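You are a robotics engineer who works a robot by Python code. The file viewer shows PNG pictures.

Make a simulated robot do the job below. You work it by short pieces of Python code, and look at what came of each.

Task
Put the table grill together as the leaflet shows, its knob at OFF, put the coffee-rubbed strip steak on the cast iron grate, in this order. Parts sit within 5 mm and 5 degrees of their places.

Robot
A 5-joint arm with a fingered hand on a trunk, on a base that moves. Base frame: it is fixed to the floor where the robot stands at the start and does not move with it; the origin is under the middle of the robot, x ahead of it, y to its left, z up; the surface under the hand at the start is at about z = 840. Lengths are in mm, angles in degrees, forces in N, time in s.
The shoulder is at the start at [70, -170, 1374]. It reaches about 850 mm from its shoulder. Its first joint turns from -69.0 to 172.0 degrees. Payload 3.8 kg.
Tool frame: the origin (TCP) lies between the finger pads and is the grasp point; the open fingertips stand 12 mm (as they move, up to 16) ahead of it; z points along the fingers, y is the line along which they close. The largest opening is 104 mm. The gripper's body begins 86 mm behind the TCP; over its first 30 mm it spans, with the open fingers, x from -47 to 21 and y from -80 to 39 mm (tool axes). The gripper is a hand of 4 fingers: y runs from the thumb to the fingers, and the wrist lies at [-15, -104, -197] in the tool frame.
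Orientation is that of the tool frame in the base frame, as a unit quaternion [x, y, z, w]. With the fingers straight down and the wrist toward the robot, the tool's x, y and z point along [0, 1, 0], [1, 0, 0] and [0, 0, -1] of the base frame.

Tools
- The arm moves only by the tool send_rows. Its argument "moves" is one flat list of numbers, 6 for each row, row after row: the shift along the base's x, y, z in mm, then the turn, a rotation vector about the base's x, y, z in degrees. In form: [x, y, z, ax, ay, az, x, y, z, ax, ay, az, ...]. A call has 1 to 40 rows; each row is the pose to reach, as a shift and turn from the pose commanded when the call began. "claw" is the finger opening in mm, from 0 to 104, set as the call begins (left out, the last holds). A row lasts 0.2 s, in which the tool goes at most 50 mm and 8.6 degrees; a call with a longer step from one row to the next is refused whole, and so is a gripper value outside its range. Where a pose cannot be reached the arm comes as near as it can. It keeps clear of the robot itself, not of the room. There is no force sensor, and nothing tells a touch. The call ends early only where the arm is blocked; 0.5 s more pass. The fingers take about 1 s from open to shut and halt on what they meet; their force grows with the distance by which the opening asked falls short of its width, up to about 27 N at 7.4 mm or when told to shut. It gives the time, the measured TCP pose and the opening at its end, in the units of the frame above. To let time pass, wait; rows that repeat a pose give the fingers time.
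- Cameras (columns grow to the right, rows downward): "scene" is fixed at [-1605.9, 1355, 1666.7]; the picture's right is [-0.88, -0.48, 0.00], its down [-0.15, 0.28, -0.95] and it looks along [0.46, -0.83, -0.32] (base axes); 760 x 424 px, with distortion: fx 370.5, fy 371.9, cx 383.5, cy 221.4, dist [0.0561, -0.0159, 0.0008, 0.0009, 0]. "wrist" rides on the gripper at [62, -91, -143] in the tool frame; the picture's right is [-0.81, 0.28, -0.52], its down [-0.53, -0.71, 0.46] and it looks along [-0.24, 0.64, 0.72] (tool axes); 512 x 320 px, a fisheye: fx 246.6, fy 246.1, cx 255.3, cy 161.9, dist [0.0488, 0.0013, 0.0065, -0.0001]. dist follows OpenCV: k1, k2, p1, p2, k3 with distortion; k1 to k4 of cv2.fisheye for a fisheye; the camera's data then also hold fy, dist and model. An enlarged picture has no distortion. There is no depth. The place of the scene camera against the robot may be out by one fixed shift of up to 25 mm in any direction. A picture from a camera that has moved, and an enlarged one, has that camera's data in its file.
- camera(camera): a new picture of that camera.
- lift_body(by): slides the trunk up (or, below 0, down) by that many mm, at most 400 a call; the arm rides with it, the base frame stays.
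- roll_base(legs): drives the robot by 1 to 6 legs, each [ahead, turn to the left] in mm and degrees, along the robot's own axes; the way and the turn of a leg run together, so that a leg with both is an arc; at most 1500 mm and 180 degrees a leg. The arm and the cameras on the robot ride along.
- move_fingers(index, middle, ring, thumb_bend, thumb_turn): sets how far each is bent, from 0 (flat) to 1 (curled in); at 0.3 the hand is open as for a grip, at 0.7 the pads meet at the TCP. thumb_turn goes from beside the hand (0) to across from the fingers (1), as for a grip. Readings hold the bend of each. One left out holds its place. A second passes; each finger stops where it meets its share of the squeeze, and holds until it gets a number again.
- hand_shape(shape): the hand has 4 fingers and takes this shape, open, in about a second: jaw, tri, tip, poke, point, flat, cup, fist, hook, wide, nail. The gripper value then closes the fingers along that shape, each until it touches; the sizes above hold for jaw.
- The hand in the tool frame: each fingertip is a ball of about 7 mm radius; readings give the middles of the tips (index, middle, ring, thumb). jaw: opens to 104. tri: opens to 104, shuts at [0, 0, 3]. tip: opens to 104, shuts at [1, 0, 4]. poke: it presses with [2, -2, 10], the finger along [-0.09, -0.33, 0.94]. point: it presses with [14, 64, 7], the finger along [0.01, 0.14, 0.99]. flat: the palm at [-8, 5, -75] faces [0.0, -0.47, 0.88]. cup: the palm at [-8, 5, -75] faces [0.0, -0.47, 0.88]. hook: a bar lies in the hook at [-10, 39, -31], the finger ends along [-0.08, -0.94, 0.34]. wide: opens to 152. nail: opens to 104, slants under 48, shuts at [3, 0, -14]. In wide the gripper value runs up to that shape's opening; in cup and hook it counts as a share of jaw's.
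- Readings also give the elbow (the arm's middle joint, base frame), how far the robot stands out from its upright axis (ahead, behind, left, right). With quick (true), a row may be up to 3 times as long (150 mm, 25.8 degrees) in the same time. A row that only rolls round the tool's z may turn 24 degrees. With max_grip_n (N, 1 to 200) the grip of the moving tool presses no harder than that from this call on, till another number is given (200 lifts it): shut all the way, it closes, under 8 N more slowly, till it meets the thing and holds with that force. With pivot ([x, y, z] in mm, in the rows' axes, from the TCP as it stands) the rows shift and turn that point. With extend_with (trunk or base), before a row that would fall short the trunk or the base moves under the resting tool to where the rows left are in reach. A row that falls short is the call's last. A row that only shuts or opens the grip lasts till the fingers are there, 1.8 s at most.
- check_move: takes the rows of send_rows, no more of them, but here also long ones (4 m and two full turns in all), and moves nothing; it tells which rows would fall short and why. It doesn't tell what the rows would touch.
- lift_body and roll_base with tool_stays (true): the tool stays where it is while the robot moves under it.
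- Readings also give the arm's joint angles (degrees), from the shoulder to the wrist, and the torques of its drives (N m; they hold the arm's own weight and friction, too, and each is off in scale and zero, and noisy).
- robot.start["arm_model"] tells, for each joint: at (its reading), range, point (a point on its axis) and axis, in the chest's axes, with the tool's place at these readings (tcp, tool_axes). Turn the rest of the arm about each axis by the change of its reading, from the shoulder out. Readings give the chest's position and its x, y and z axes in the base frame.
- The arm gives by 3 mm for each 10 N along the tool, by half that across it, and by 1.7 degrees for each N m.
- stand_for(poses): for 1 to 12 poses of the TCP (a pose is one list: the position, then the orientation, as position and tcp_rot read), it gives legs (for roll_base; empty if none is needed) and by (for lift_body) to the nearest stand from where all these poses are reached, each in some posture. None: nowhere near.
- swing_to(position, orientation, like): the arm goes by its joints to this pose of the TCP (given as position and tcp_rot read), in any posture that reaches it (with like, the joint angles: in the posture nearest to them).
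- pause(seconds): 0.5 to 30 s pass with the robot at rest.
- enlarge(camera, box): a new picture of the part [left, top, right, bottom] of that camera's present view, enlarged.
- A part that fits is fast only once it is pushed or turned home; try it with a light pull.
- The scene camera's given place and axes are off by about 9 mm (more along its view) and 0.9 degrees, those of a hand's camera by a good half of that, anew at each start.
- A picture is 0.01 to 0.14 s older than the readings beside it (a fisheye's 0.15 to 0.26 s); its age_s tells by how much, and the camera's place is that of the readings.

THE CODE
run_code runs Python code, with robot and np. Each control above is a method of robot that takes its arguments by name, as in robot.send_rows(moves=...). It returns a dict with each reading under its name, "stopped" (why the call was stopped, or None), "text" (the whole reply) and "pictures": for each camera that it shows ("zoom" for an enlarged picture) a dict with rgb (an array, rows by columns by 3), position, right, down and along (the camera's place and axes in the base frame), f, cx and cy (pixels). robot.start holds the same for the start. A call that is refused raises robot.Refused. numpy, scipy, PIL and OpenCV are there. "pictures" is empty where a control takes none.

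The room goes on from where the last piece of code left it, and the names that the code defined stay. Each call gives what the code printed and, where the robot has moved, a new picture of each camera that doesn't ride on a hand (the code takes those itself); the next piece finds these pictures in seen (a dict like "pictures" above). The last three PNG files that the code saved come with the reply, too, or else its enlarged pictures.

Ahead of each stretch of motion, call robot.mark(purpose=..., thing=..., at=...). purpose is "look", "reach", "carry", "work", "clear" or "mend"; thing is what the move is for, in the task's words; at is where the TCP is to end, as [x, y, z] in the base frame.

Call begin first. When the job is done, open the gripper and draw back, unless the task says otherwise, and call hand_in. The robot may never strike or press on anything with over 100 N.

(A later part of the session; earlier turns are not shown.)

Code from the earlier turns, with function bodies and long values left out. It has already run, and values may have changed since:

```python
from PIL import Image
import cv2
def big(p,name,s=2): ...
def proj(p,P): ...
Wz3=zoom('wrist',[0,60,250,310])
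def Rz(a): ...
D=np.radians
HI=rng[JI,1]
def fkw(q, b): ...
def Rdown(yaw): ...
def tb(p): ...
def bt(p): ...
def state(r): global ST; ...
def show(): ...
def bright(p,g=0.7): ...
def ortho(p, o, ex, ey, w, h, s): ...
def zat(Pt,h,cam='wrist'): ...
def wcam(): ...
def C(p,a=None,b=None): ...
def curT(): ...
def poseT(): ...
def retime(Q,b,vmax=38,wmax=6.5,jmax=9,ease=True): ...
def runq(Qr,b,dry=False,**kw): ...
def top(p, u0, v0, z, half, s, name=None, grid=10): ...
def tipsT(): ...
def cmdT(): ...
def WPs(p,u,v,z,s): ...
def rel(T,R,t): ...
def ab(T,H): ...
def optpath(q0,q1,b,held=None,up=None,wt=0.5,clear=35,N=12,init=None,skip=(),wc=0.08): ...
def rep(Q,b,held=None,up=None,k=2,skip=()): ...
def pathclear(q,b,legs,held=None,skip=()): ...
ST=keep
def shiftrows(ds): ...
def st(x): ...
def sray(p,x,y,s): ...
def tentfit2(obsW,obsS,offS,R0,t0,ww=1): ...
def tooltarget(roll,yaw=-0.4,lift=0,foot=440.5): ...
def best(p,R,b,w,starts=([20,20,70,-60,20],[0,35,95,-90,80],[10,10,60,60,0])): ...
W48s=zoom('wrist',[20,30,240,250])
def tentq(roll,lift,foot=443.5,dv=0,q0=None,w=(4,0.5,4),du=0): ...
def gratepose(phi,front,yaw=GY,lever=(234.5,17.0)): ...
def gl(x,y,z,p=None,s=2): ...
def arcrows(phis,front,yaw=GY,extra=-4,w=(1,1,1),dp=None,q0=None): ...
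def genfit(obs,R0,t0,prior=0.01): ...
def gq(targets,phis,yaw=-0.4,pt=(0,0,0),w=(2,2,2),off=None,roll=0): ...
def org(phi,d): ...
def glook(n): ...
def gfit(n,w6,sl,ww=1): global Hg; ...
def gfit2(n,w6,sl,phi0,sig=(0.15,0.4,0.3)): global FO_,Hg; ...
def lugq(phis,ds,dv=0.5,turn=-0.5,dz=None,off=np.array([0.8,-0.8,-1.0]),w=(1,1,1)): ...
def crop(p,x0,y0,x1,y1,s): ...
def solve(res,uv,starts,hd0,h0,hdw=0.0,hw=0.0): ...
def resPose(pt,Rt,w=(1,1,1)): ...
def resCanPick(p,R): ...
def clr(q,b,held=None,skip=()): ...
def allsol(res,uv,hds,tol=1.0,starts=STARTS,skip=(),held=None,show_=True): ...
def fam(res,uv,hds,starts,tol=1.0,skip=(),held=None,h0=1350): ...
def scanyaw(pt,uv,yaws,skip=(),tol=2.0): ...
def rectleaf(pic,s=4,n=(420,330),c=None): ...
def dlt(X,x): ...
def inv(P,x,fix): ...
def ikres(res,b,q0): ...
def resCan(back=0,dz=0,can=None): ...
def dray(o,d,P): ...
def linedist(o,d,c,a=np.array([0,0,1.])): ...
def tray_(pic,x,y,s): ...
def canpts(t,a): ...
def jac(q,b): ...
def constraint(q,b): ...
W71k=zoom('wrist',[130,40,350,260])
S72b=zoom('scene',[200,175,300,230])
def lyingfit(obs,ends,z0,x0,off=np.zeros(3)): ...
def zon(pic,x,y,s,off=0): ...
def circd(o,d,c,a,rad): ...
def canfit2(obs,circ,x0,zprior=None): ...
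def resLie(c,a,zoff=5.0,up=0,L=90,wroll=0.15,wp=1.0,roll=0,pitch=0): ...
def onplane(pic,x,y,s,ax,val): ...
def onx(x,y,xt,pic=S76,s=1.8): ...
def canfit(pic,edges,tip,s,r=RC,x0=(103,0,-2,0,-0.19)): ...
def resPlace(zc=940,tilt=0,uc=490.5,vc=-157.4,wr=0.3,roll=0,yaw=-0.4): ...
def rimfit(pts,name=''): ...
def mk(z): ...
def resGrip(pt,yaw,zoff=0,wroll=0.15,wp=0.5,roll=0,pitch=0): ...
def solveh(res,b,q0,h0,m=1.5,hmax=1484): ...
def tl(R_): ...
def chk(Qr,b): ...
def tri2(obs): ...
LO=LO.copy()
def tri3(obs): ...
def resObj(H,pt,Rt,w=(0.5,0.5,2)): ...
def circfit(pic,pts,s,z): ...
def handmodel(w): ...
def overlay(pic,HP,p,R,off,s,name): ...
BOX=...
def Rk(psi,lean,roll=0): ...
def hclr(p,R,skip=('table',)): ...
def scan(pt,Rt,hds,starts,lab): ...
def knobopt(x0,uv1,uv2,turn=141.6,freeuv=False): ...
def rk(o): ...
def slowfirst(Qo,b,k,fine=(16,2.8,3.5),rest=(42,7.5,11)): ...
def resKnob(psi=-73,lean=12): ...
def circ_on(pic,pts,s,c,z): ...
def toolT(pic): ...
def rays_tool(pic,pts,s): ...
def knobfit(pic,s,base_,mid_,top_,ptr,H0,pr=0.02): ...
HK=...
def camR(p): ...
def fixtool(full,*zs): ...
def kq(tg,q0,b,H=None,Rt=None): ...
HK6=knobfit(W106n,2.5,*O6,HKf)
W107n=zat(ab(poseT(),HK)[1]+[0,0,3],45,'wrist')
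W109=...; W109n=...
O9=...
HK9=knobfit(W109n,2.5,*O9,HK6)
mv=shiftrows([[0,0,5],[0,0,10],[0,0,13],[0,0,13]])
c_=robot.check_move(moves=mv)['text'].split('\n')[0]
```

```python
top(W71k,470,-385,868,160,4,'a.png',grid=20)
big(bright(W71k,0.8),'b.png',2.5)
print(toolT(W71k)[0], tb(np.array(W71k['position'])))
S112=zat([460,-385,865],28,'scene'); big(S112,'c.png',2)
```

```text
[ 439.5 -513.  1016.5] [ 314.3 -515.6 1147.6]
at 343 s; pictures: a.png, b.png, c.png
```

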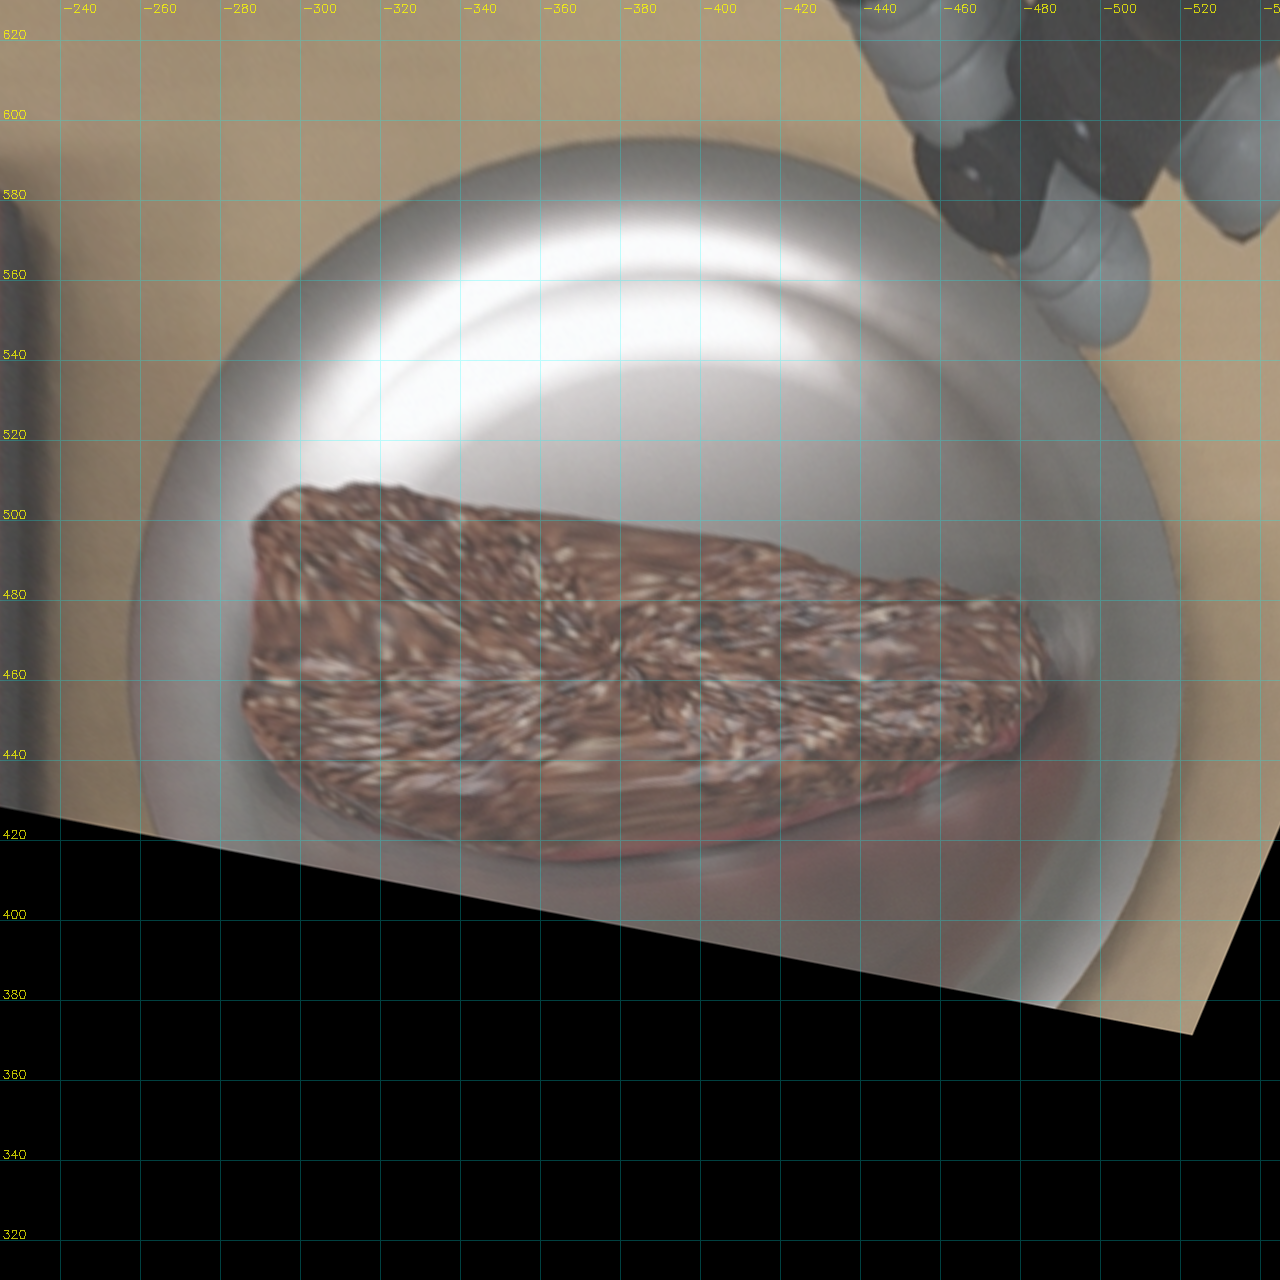

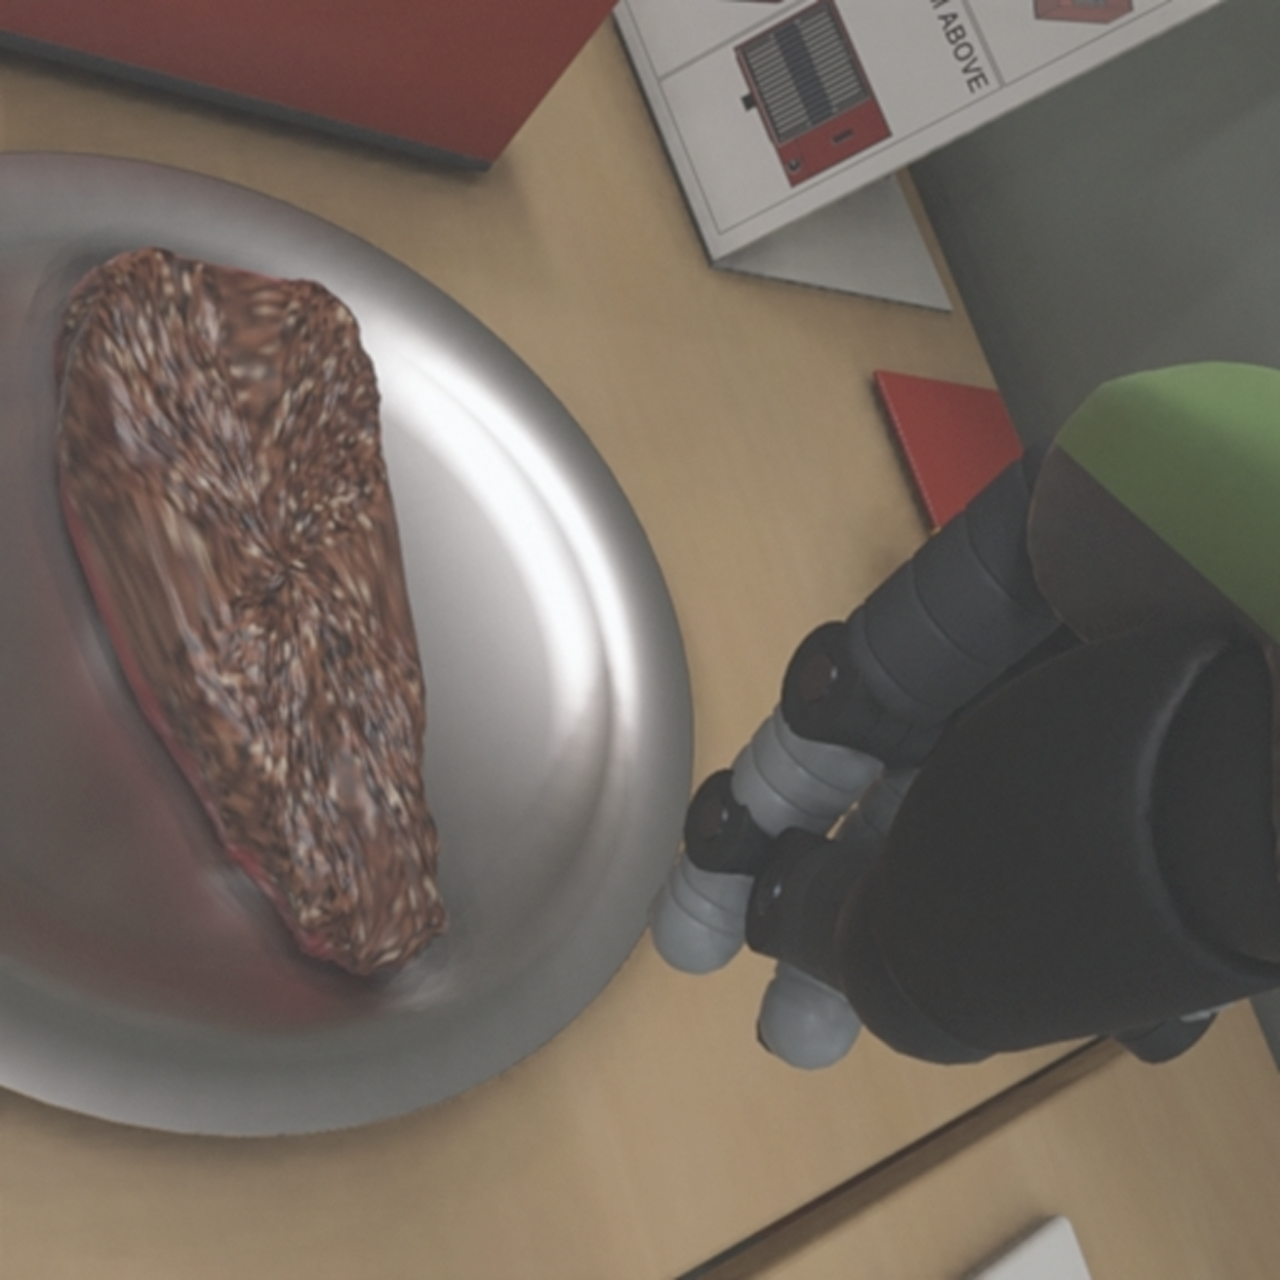

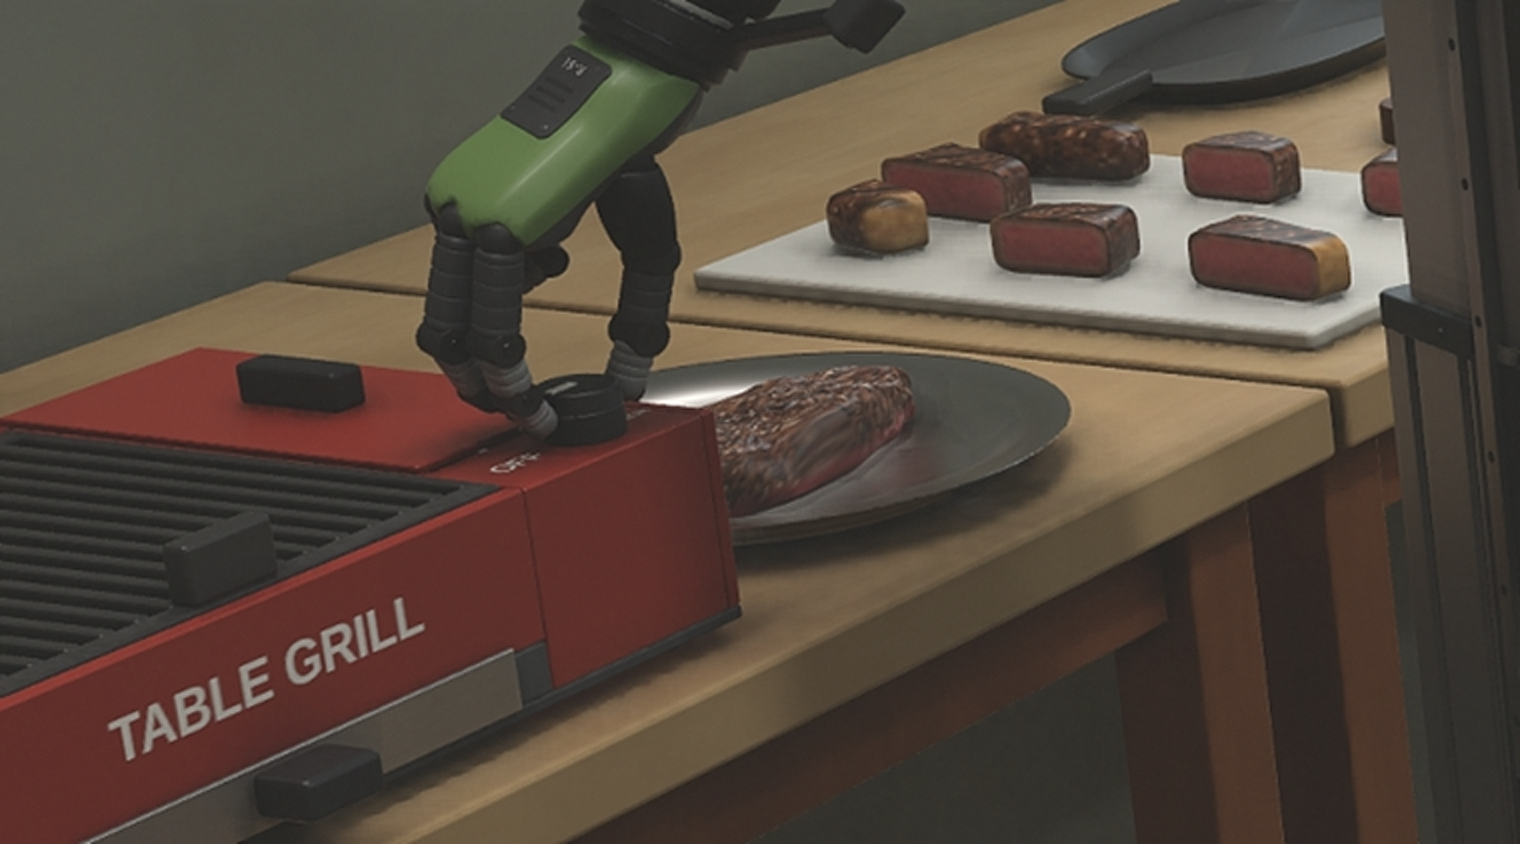

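```python
SC=np.array([458,-385,860.]); cand=[]
for k,v in list(globals().items()):
    if isinstance(v,dict) and 'rgb' in v and 'position' in v and 'tool' in v and k[0]=='W':
        c=C(v); d=bt(SC)-np.array(c['position'])
        if d@np.array(c['along'])<0.3*np.linalg.norm(d): continue
        uv=proj(c,bt(SC))[0]; Hh,Ww=np.asarray(v['rgb']).shape[:2]
        if 10<uv[0]<Ww-10 and 10<uv[1]<Hh-10: cand.append((k,np.round(tb(np.array(c['position']))).tolist(),int(np.linalg.norm(d)),round(c['f']/np.linalg.norm(d),2)))
for c_ in cand: print(c_)
ims=[]
for k,*_ in cand[:20]:
    im=top(globals()[k],458,-385,862,125,1.2,None,grid=50)['rgb'].copy(); cv2.putText(im,k,(100,290),0,0.6,(255,255,0),2); ims.append(im)
while len(ims)%5: ims.append(np.zeros_like(ims[0]))
Image.fromarray(np.vstack([np.hstack(ims[i:i+5]) for i in range(0,len(ims),5)]).astype('uint8')).save('a.png')
```

```text
('W0', [313.0, -382.0, 1171.0], 342, np.float64(0.72))
('Wz3', [313.0, -382.0, 1171.0], 342, np.float64(0.86))
('W3', [813.0, 597.0, 1072.0], 1065, np.float64(0.23))
('W3d', [813.0, 597.0, 1072.0], 1065, np.float64(0.71))
('W5f', [808.0, 584.0, 1005.0], 1040, np.float64(0.24))
('W6f', [814.0, 597.0, 1077.0], 1066, np.float64(0.23))
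('W11a', [16.0, 109.0, 1067.0], 694, np.float64(0.4))
('W48', [516.0, -310.0, 1133.0], 288, np.float64(0.85))
('W48s', [516.0, -310.0, 1133.0], 288, np.float64(1.27))
('W49', [466.0, 163.0, 1132.0], 612, np.float64(0.4))
('W50', [488.0, 131.0, 1103.0], 571, np.float64(0.43))
('W60', [300.0, -335.0, 1228.0], 403, np.float64(0.61))
('W71', [313.0, -514.0, 1146.0], 345, np.float64(0.71))
('W71k', [313.0, -514.0, 1146.0], 345, np.float64(1.43))
('W98', [700.0, 152.0, 1135.0], 650, np.float64(0.38))
('W100', [700.0, 153.0, 986.0], 602, np.float64(0.41))
('W101', [699.0, 153.0, 985.0], 602, np.float64(0.41))
('W102', [700.0, 154.0, 1142.0], 654, np.float64(0.38))
at 343 s; pictures: a.png
```

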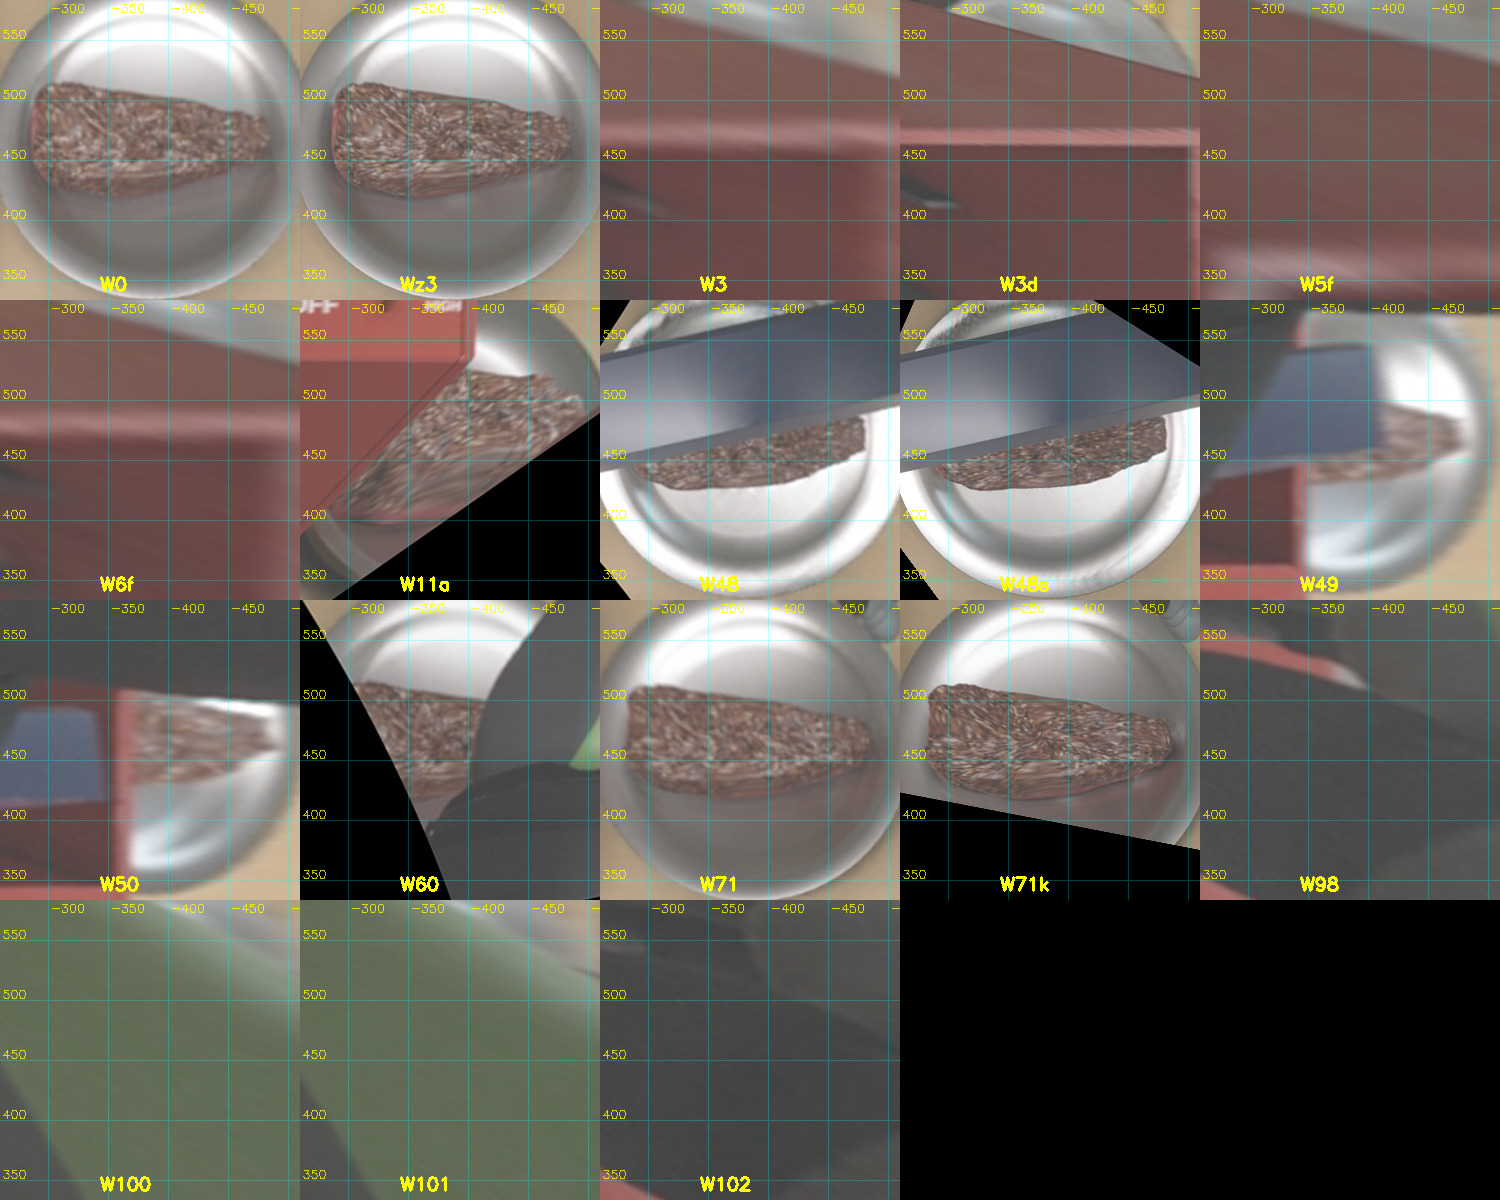

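```python
def ov(p,z,s=3): return np.asarray(ortho(bright(C(p)),[520,-270,z],[0,-1,0],[-1,0,0],230,120,s)).astype('uint8')
for pa,pb in ((Wz3,W71k),(W48s,W71k),(W48s,Wz3)):
    best=[]
    for z in range(856,892,2):
        A=cv2.cvtColor(ov(pa,z),cv2.COLOR_RGB2GRAY).astype('float32'); B=cv2.cvtColor(ov(pb,z),cv2.COLOR_RGB2GRAY).astype('float32')
        A=cv2.GaussianBlur(A,(0,0),2)-cv2.GaussianBlur(A,(0,0),9); B=cv2.GaussianBlur(B,(0,0),2)-cv2.GaussianBlur(B,(0,0),9)
        T=A[(520-468)*3:(520-445)*3,(360-270)*3:(440-270)*3]; Sx=B[(520-468)*3-9:(520-445)*3+9,(360-270)*3-9:(440-270)*3+9]
        m=cv2.matchTemplate(Sx,T,cv2.TM_CCOEFF_NORMED); i=np.unravel_index(m.argmax(),m.shape); best.append((z,round(float(m.max()),2),int(i[0]-9),int(i[1]-9)))
    print([x for x in best if x[1]>0.45])
ims=[]
for p_ in (Wz3,W71k,W48s):
    ims.append(top(p_,460,-385,868,110,5,None,grid=10)['rgb'][250:800])
Image.fromarray(np.vstack(ims[:2])).save('a.png'); Image.fromarray(ims[2]).save('b.png')
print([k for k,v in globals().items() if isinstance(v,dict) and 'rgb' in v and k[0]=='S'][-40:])
big(S72b,'c.png',2)
```

```text
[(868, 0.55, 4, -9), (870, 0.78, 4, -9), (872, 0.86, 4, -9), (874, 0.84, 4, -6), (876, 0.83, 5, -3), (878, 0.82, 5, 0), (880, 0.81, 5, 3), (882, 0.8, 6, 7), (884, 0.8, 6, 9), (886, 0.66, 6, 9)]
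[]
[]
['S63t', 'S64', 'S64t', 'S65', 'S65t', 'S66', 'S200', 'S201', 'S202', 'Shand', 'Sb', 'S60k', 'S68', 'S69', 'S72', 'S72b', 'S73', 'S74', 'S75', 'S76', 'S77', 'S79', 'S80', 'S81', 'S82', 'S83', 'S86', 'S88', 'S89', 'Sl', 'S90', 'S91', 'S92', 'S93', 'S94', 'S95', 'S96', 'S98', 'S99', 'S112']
at 343 s; pictures: a.png, b.png, c.png
```

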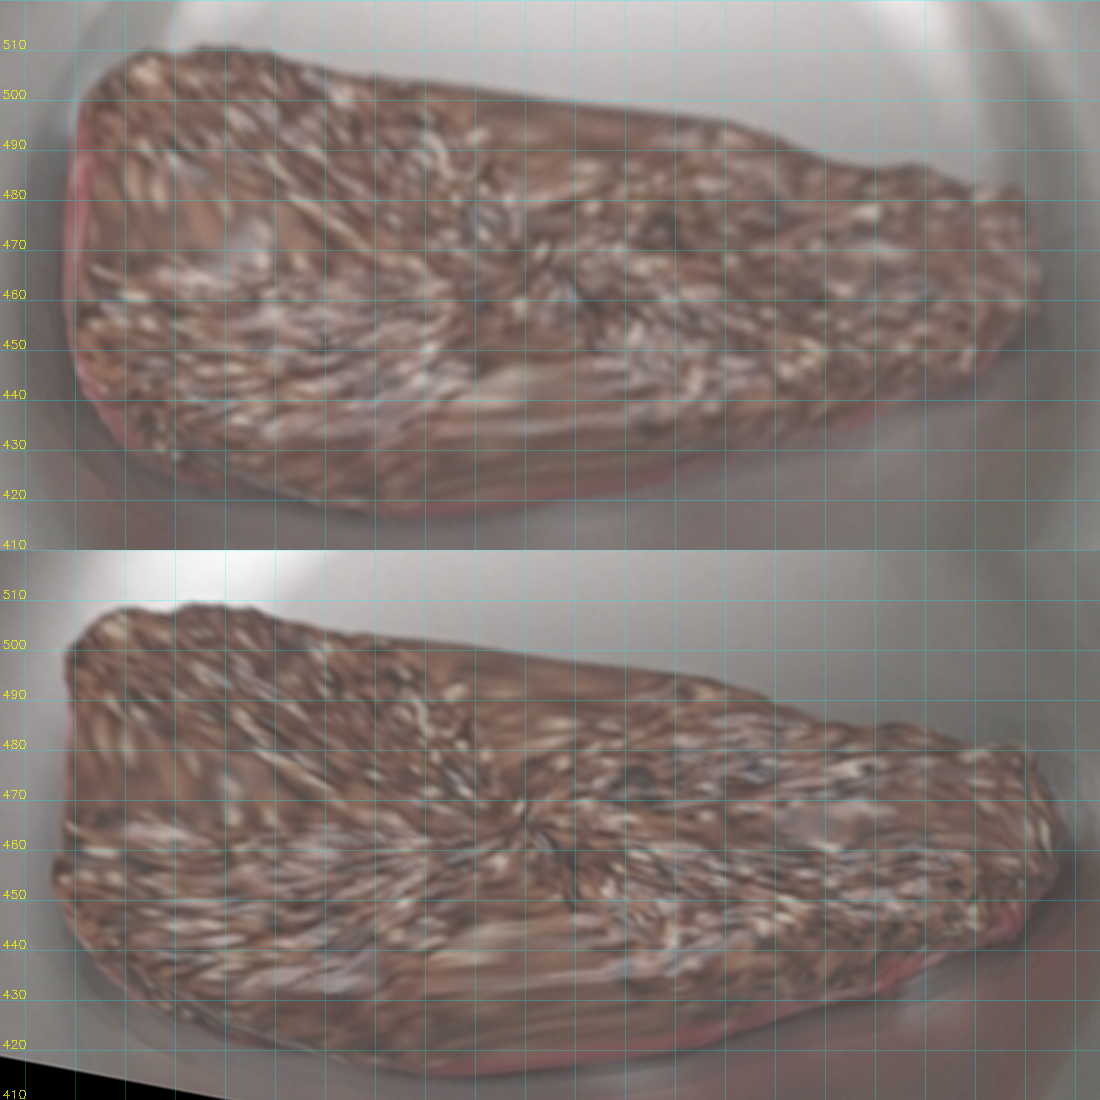

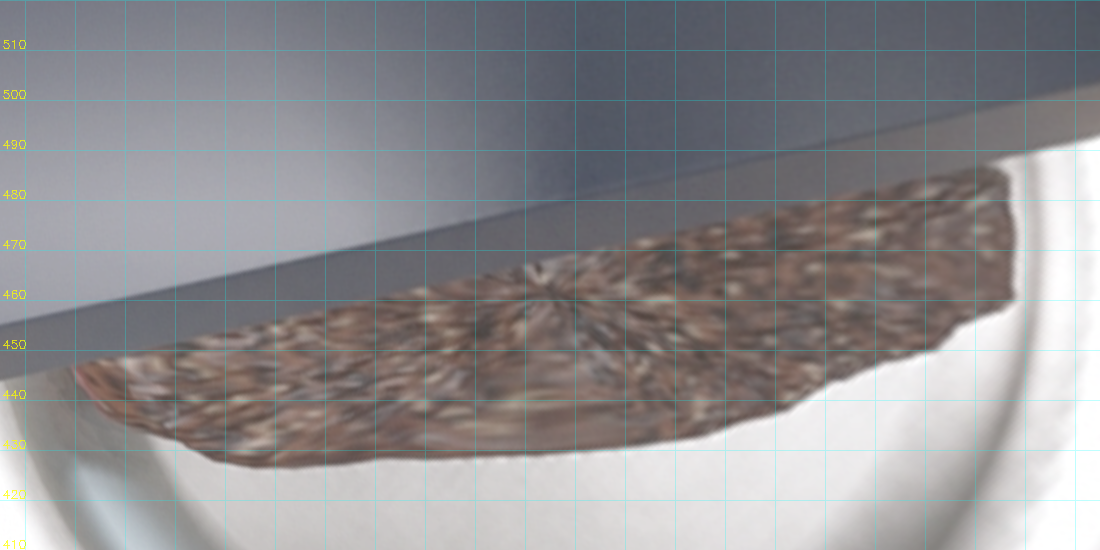

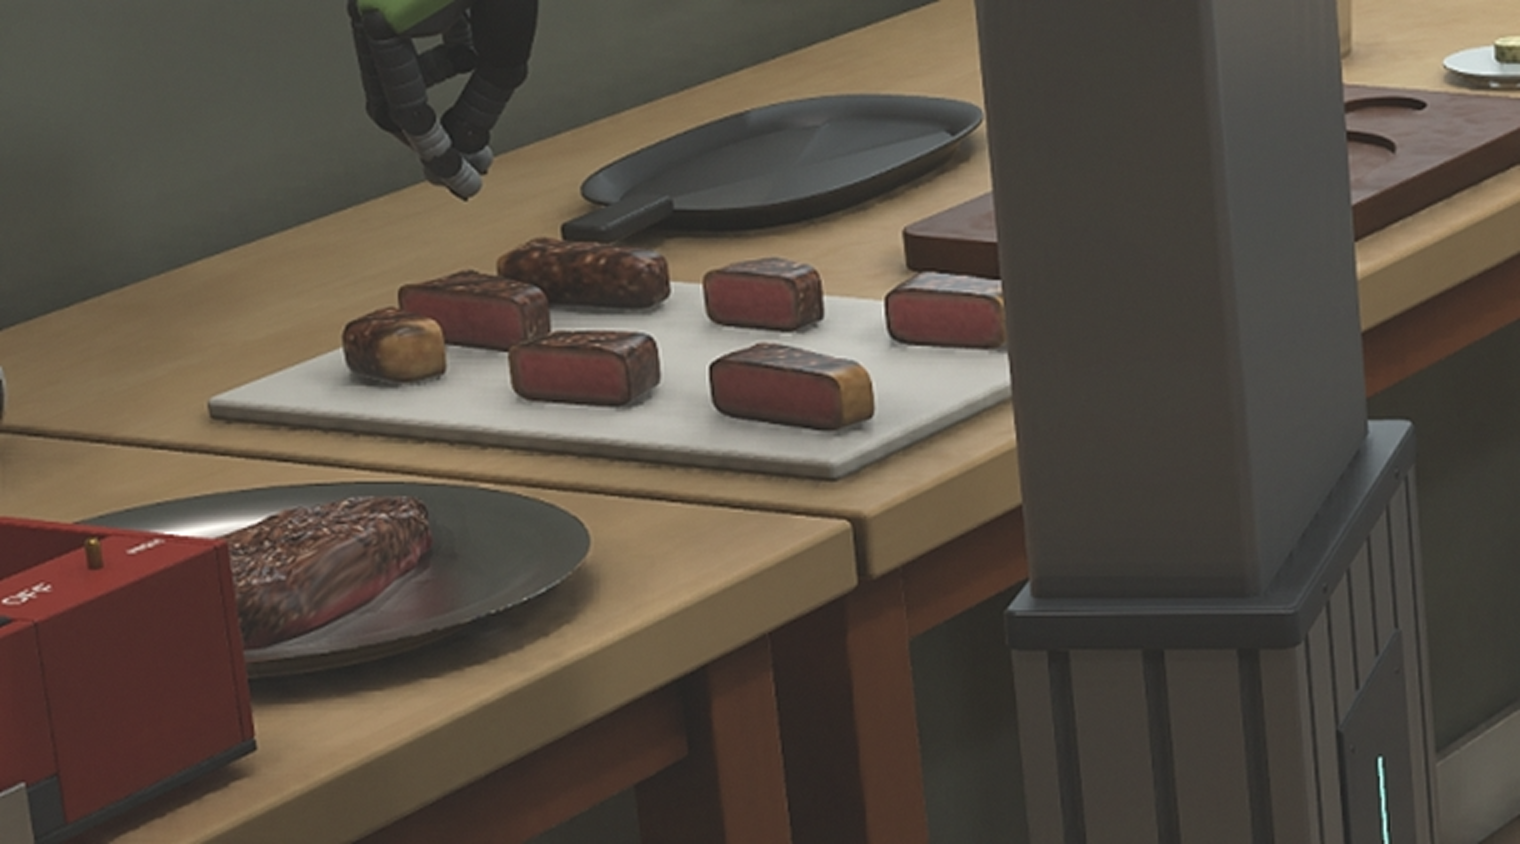

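```python
print(LO,HI)
q,b=curT()
GS=np.array([462,-368,858.]); PS=np.array([470,44,953.])
rng=np.random.default_rng(0); starts=[q]+[LO+(HI-LO)*rng.random(5) for _ in range(7)]
def scan(pt,yaw,hds,wy=0.15):
    for hd in hds:
        sols=[]
        for q0 in starts:
            qq,bb,e=solveh(resPose(pt,Rdown(yaw),(1,1,wy)),[b[0],b[1],hd,1400],q0,1350,m=3,hmax=1440)
            if e<3 and not any(np.abs(qq-s[0]).max()<5 for s in sols): sols.append((qq,bb,e))
        for qq,bb,e in sols:
            R=fkw(qq,bb)[1]; print(hd,np.round(qq).astype(int).tolist(),'h %d e %.1f'%(bb[3],e),'yaw %.0f'%np.degrees(np.arctan2(R[1,1],R[0,1])),tl(R),'self %d'%clr(qq,bb)[1])
print('grasp'); scan(GS,-3,(-10,10,25,40,50,62,75))
print('place'); scan(PS,-3,(25,40,50,62,75,90),0.05)
```

```text
[ -63.  -23.    2. -115. -172.] [170. 147. 144. 115. 172.]
grasp
-10 [-8, -15, 92, -50, -25] h 1439 e 1.7 yaw 8 roll 0.2 pitch 0.4 self 10
10 [-5, 4, 141, -99, 7] h 1212 e 1.2 yaw 5 roll -0.0 pitch 0.3 self 31
25 [-23, 28, 141, -88, 46] h 1257 e 0.0 yaw -3 roll -0.0 pitch 0.0 self 104
40 [-47, 59, 141, -80, 94] h 1276 e 1.6 yaw -5 roll -1.5 pitch -0.2 self 132
50 [-60, 68, 141, -87, 127] h 1283 e 2.6 yaw -18 roll -1.1 pitch -0.6 self 140
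place
50 [5, -3, 101, -68, -5] h 1439 e 2.9 yaw 54 roll 0.0 pitch 0.2 self 28
62 [16, 13, 131, -112, 21] h 1243 e 2.2 yaw 41 roll -0.0 pitch 0.2 self 97
75 [2, 31, 132, -112, 58] h 1291 e 1.3 yaw 22 roll -0.1 pitch 0.1 self 157
90 [-17, 38, 115, -104, 103] h 1422 e 0.0 yaw -3 roll 0.0 pitch -0.0 self 188
90 [-60, 92, 124, -56, 125] h 1387 e 2.8 yaw 52 roll 0.3 pitch 0.2 self 224
at 343 s; pictures: none, as the robot has not moved
```

```python
for hd in (24,28,32,36):
    for yaw in (-7,-3,1):
        qq,bb,e=solveh(resPose(GS,Rdown(yaw),(1,1,1)),[b[0],b[1],hd,1400],[-30,40,138,-85,60],1270,m=3,hmax=1440)
        R=fkw(qq,bb)[1]; print(hd,yaw,np.round(qq).astype(int).tolist(),'h %d e %.1f'%(bb[3],e),'yaw %.0f'%np.degrees(np.arctan2(R[1,1],R[0,1])),tl(R),'clr %d self %d'%clr(qq,bb,skip=('plate','table')),np.round(fkw(qq,bb)[2]))
for hd in (74,78,82,86):
    for yaw in (0,10,20,30):
        qq,bb,e=solveh(resPose(PS,Rdown(yaw),(1,1,1)),[b[0],b[1],hd,1400],[-10,35,120,-108,80],1350,m=3,hmax=1440)
        R=fkw(qq,bb)[1]
        if e<3: print(hd,yaw,np.round(qq).astype(int).tolist(),'h %d e %.1f'%(bb[3],e),'yaw %.0f'%np.degrees(np.arctan2(R[1,1],R[0,1])),tl(R),'clr %d self %d'%clr(qq,bb),np.round(fkw(qq,bb)[2]))
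```

```text
24 -7 [-20, 26, 141, -92, 46] h 1253 e 1.8 yaw -6 roll -1.3 pitch 1.1 clr 84 self 100 [ 166. -558.  956.]
24 -3 [-21, 26, 141, -89, 43] h 1254 e 0.2 yaw -3 roll -0.2 pitch 0.1 clr 84 self 102 [ 162. -562.  960.]
24 1 [-24, 25, 136, -79, 40] h 1286 e 0.0 yaw 1 roll -0.0 pitch -0.0 clr 89 self 104 [ 145. -565.  995.]
28 -7 [-26, 32, 141, -89, 56] h 1261 e 1.2 yaw -7 roll -1.0 pitch 0.6 clr 82 self 107 [ 185. -588.  990.]
28 -3 [-27, 33, 141, -85, 54] h 1264 e 0.0 yaw -3 roll 0.0 pitch 0.0 clr 83 self 107 [ 182. -595.  998.]
28 1 [-29, 32, 136, -77, 51] h 1290 e 0.0 yaw 1 roll 0.0 pitch 0.0 clr 89 self 112 [ 169. -597. 1026.]
32 -7 [-32, 39, 141, -86, 67] h 1268 e 1.0 yaw -7 roll -0.9 pitch 0.3 clr 80 self 112 [ 213. -615. 1030.]
32 -3 [-33, 41, 141, -83, 66] h 1269 e 0.0 yaw -3 roll -0.0 pitch 0.0 clr 83 self 113 [ 214. -624. 1040.]
32 1 [-35, 41, 138, -76, 63] h 1285 e 0.0 yaw 1 roll -0.0 pitch -0.0 clr 89 self 119 [ 207. -627. 1059.]
36 -7 [-38, 47, 141, -84, 79] h 1273 e 1.0 yaw -7 roll -1.0 pitch 0.2 clr 80 self 120 [ 251. -634. 1075.]
36 -3 [-41, 50, 141, -80, 80] h 1273 e 0.5 yaw -3 roll -0.5 pitch 0.1 clr 84 self 123 [ 258. -643. 1089.]
36 1 [-43, 54, 141, -76, 80] h 1272 e 0.1 yaw 1 roll -0.1 pitch 0.0 clr 89 self 123 [ 269. -651. 1106.]
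74 20 [3, 29, 131, -112, 58] h 1292 e 1.8 yaw 21 roll -1.0 pitch 1.2 clr -4 self 153 [ 397. -249.  998.]
74 30 [-4, 29, 127, -97, 53] h 1339 e 0.0 yaw 30 roll -0.0 pitch -0.0 clr -3 self 150 [ 385. -284. 1041.]
78 10 [-2, 33, 128, -112, 73] h 1321 e 2.8 yaw 11 roll -2.0 pitch 1.6 clr -5 self 165 [ 408. -253. 1035.]
78 20 [-5, 34, 129, -106, 66] h 1326 e 0.0 yaw 20 roll -0.0 pitch -0.0 clr -3 self 161 [ 410. -268. 1042.]
78 30 [-12, 33, 122, -88, 61] h 1384 e 0.0 yaw 30 roll 0.0 pitch -0.0 clr -3 self 160 [ 398. -302. 1099.]
82 10 [-8, 37, 127, -110, 80] h 1338 e 0.0 yaw 10 roll -0.0 pitch 0.0 clr -3 self 171 [ 422. -256. 1065.]
82 20 [-14, 37, 124, -96, 76] h 1377 e 0.0 yaw 20 roll 0.0 pitch 0.0 clr -3 self 171 [ 419. -284. 1107.]
82 30 [-18, 36, 119, -82, 70] h 1416 e 0.0 yaw 30 roll 0.0 pitch 0.0 clr -3 self 174 [ 414. -305. 1148.]
86 0 [-11, 38, 122, -111, 94] h 1370 e 0.0 yaw -0 roll 0.0 pitch -0.0 clr -3 self 180 [ 424. -246. 1102.]
86 10 [-16, 39, 121, -100, 89] h 1391 e 0.0 yaw 10 roll 0.0 pitch -0.0 clr -3 self 179 [ 427. -267. 1129.]
86 20 [-20, 40, 119, -89, 84] h 1414 e 0.0 yaw 20 roll 0.0 pitch -0.0 clr -3 self 183 [ 430. -286. 1159.]
86 30 [-24, 40, 116, -77, 78] h 1439 e 0.0 yaw 30 roll 0.0 pitch -0.0 clr -3 self 189 [ 430. -300. 1189.]
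at 343 s; pictures: none, as the robot has not moved
```

```python
robot.mark(purpose='clear',thing='knob',at=bt(poseT()[0]+[0,0,35]).tolist())
state(robot.hand_shape(shape='jaw')); show()
p,R=poseT(); print([R.T@(t-p) for t in tipsT()])
W113=wcam(); W113n=zat([364,-163,945],60,'wrist'); fixtool(W113,W113n); big(bright(W113n,0.7),'a.png',2.5)
```

```text
t 344.1 stopped None | tcp(table) [ 368.8 -163.4  962.8] w 98.1 | base(table) [  44.8 -266.2 1482.3] hd 62.20 | q [-43.6  19.2 127.7 -49.2   8.4] | model err [-1.2 -0.8  1.1] [0.  0.1 0. ]
[array([ 5.9, 55. ,  4.2]), array([-10.5,  57.5,   3.9]), array([-27.6,  54.5,   3. ]), array([  0.3, -58.8,   2. ])]
at 344 s; pictures: scene, a.png
```

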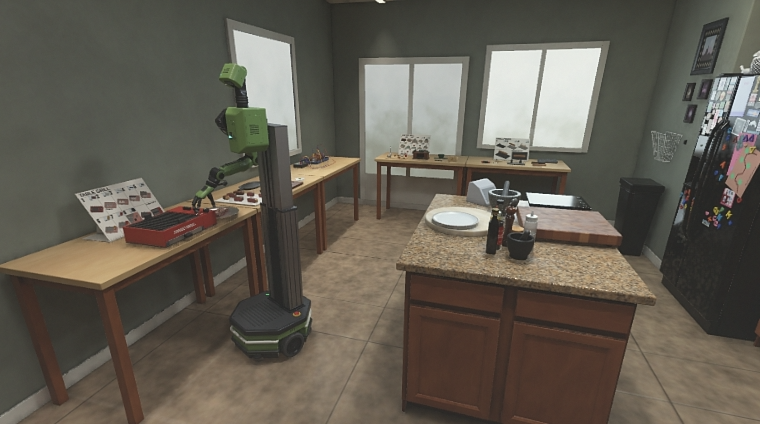

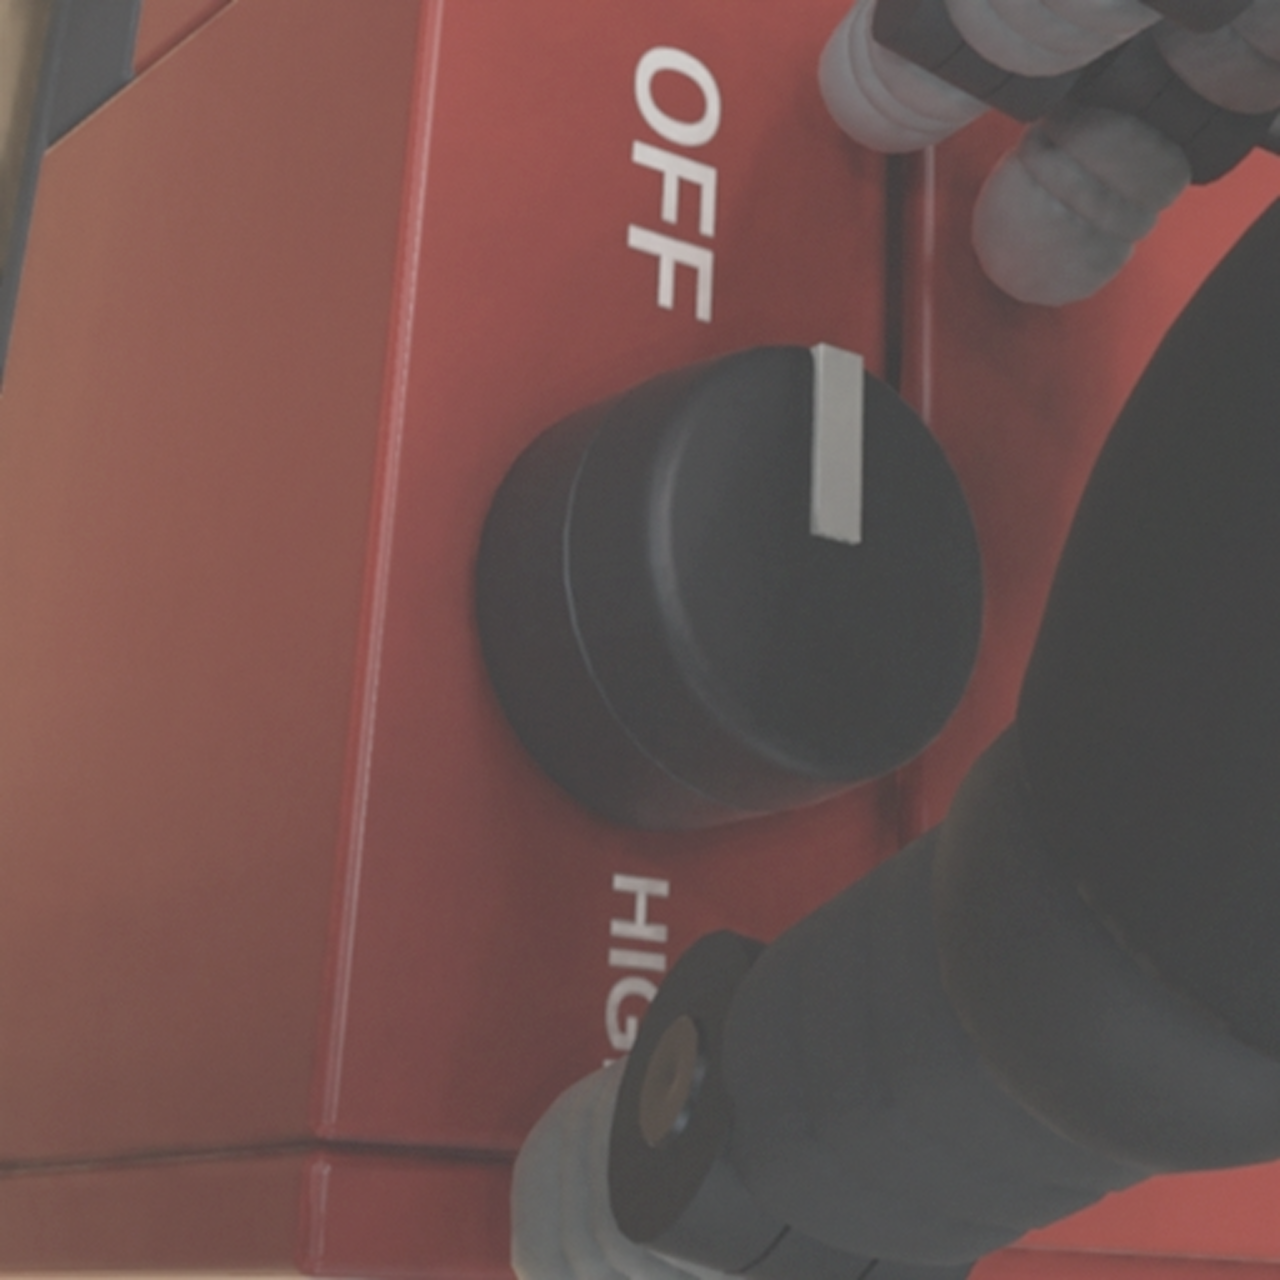

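```python
O13=([(476,595),(486,535),(515,470),(490,670),(530,745),(590,805),(650,828)],[(600,410),(573,480),(566,560),(585,660),(630,740),(700,792)],[(660,540),(672,440),(725,365),(785,345),(905,400),(955,475),(982,570),(975,660),(935,742),(870,780),(700,680),(770,750)],[(813,533),(861,543),(863,356),(820,343)])
H13=knobfit(W113n,2.5,*O13,rel(toolT(W113),Rz(D(89)),np.array([364.,-163,941])))
e0=WPs(W113n,433,10,940.4,2.5); e1=WPs(W113n,330,1110,940.4,2.5); print('deck edge yaw',np.degrees(np.arctan2(*(e0-e1)[1::-1])),'spindle',WPs(W113n,614,873,940.4,2.5)[:2]+[3,20.2])
def jawmodel(w):
    P=handmodel(w); A=P[:6].copy(); B=P[:6].copy(); C_=P[:6].copy(); A[:,0]=6; B[:,0]=-11; C_[:,0]=-28; C_[:2,2]-=3
    return np.vstack([A,B,C_,P[16:]])
HANDP=jawmodel(104); HANDP[:,3]+=1.5
BOX['spindle']=([346,-181,940],[382,-145,964])
q,b=curT()
qG,bG,e=solveh(resPose(GS,Rdown(-1.5),(1,1,1)),[b[0],b[1],30,1400],[-30,40,138,-85,60],1270,m=3,hmax=1440); print(qG,bG,e)
p0,R0=fkw(q,b)[:2]
def vq(dz,q0):
    r_=ikres(resPose(p0+[0,0,dz],R0,(0.3,0.3,0.3)),b,q0); return r_[0] if isinstance(r_,tuple) else r_
qa=vq(10,q); qb=vq(22,qa)
Qo=np.vstack([q,qa,optpath(qb,qG,b,None,None,clear=35,N=8)])
rep(Qo,b,k=3); Q1=retime(Qo,b,42,7.5,11); runq(Q1,b,True)
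pathclear(qG,b,[[0,30-b[2]]])
```

```text
rms 0.35 d rot [-1.6 -1.2  0.3] d t [ 0.5  1.4 -0.9] | world [ 363.9 -161.5  941.7] [89.3 -1.2 -1.6]
deck edge yaw 90.10805817299162 spindle [ 364.5 -161.7]
[-31.   36.8 139.4 -81.1  58.5] [np.float64(44.767003857346296), np.float64(-266.1928912755492), 30, np.float64(1275.4854874296475)] 4.22223353729415e-13
[-44, 19, 128, -49, 8] [367, -164, 964] clr 3(0) self 78 tilt 9
[-44, 22, 133, -54, 12] [371, -162, 989] clr 28(0) self 78 tilt 9
[-42, 24, 134, -58, 18] [381, -158, 998] clr 35(18) self 75 tilt 8
[-41, 26, 135, -61, 24] [391, -153, 1007] clr 39(18) self 73 tilt 7
[-39, 28, 136, -65, 30] [401, -149, 1016] clr 44(18) self 75 tilt 6
[-37, 30, 137, -68, 36] [412, -144, 1026] clr 52(18) self 80 tilt 5
[-36, 32, 137, -72, 42] [422, -140, 1036] clr 61(18) self 89 tilt 4
[-34, 34, 138, -75, 48] [433, -136, 1046] clr 71(18) self 100 tilt 2
[-32, 36, 139, -79, 55] [445, -132, 1057] clr 82(18) self 109 tilt 1
[-31, 37, 139, -81, 59] [452, -130, 1065] clr 90(18) self 112 tilt 0
7 rows: every row is in reach
leg clear 54 arm clear 90 at step 3 end [  44.8 -266.2   30. ] base u range 45 45
at 344 s; pictures: scene
```

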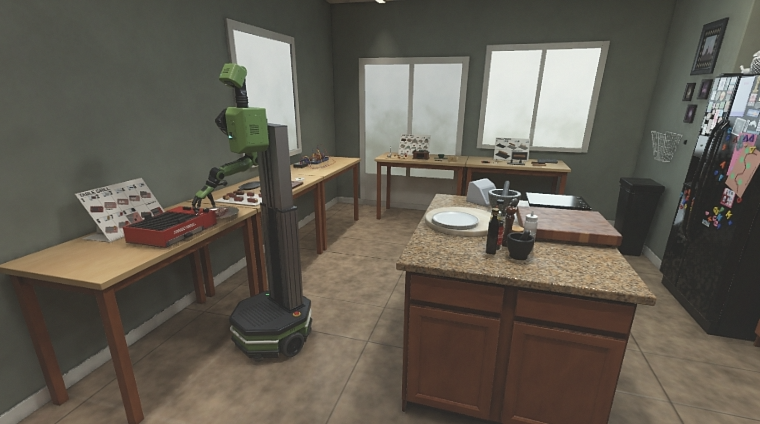

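```python
robot.mark(purpose='reach',thing='coffee-rubbed strip steak',at=bt(GS).tolist())
Q1=slowfirst(Qo,b,2,fine=(16,4,6))
if runq(Q1,b,claw=104,max_grip_n=200):
    q,b=curT()
    if np.abs(q-qG).max()<3:
        state(robot.roll_base(legs=[[0,float(30-b[2])]])); show()
        q,b=curT(); dz=GS[2]+60-poseT()[0][2]; print(clr(q,[b[0],b[1],b[2],b[3]+dz]))
        if clr(q,[b[0],b[1],b[2],b[3]+dz])[0]>10:
            state(robot.lift_body(by=float(dz))); state(robot.pause(seconds=0.5)); show()
            W114=wcam(); W114k=zat([462,-380,865],110,'wrist'); fixtool(W114,W114k); big(bright(W114k,0.8),'a.png',2.5)
            top(W114,462,-380,868,125,5,'b.png',grid=10)
            print(tipsT(),tl(poseT()[1]))
```

```text
t 346.2 stopped None | tcp(table) [ 453.  -129.3 1061.7] w 98.1 | base(table) [  44.9 -266.3 1482.3] hd 62.20 | q [-30.8  36.5 139.3 -81.1  58.4] | model err [-0.9 -0.2  2.7] [0. 0. 0.]
t 348.3 stopped None | tcp(table) [ 462.6 -364.7 1062.1] w 98.1 | base(table) [  44.9 -266.2 1482.3] hd 30.46 | q [-30.8  36.6 139.3 -81.2  58.4] | model err [0.7 0.4 2.4] [-0.   0.   0.1]
(np.float64(22.33900843505387), np.float64(112.4115929429287))
t 351.0 stopped None | tcp(table) [ 463.6 -365.4  918.3] w 98.1 | base(table) [  45.1 -266.4 1339.4] hd 30.50 | q [-30.9  36.4 138.8 -80.7  58.4] | model err [-0.1  0.7  0.4] [-0.   0.1 -0.1]
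[[ 522.1 -360.4  915. ]
 [ 522.1 -377.2  913.4]
 [ 521.6 -393.4  918.1]
 [ 404.9 -364.2  917. ]] roll -0.1 pitch 0.1
at 351 s; pictures: scene, a.png, b.png
```

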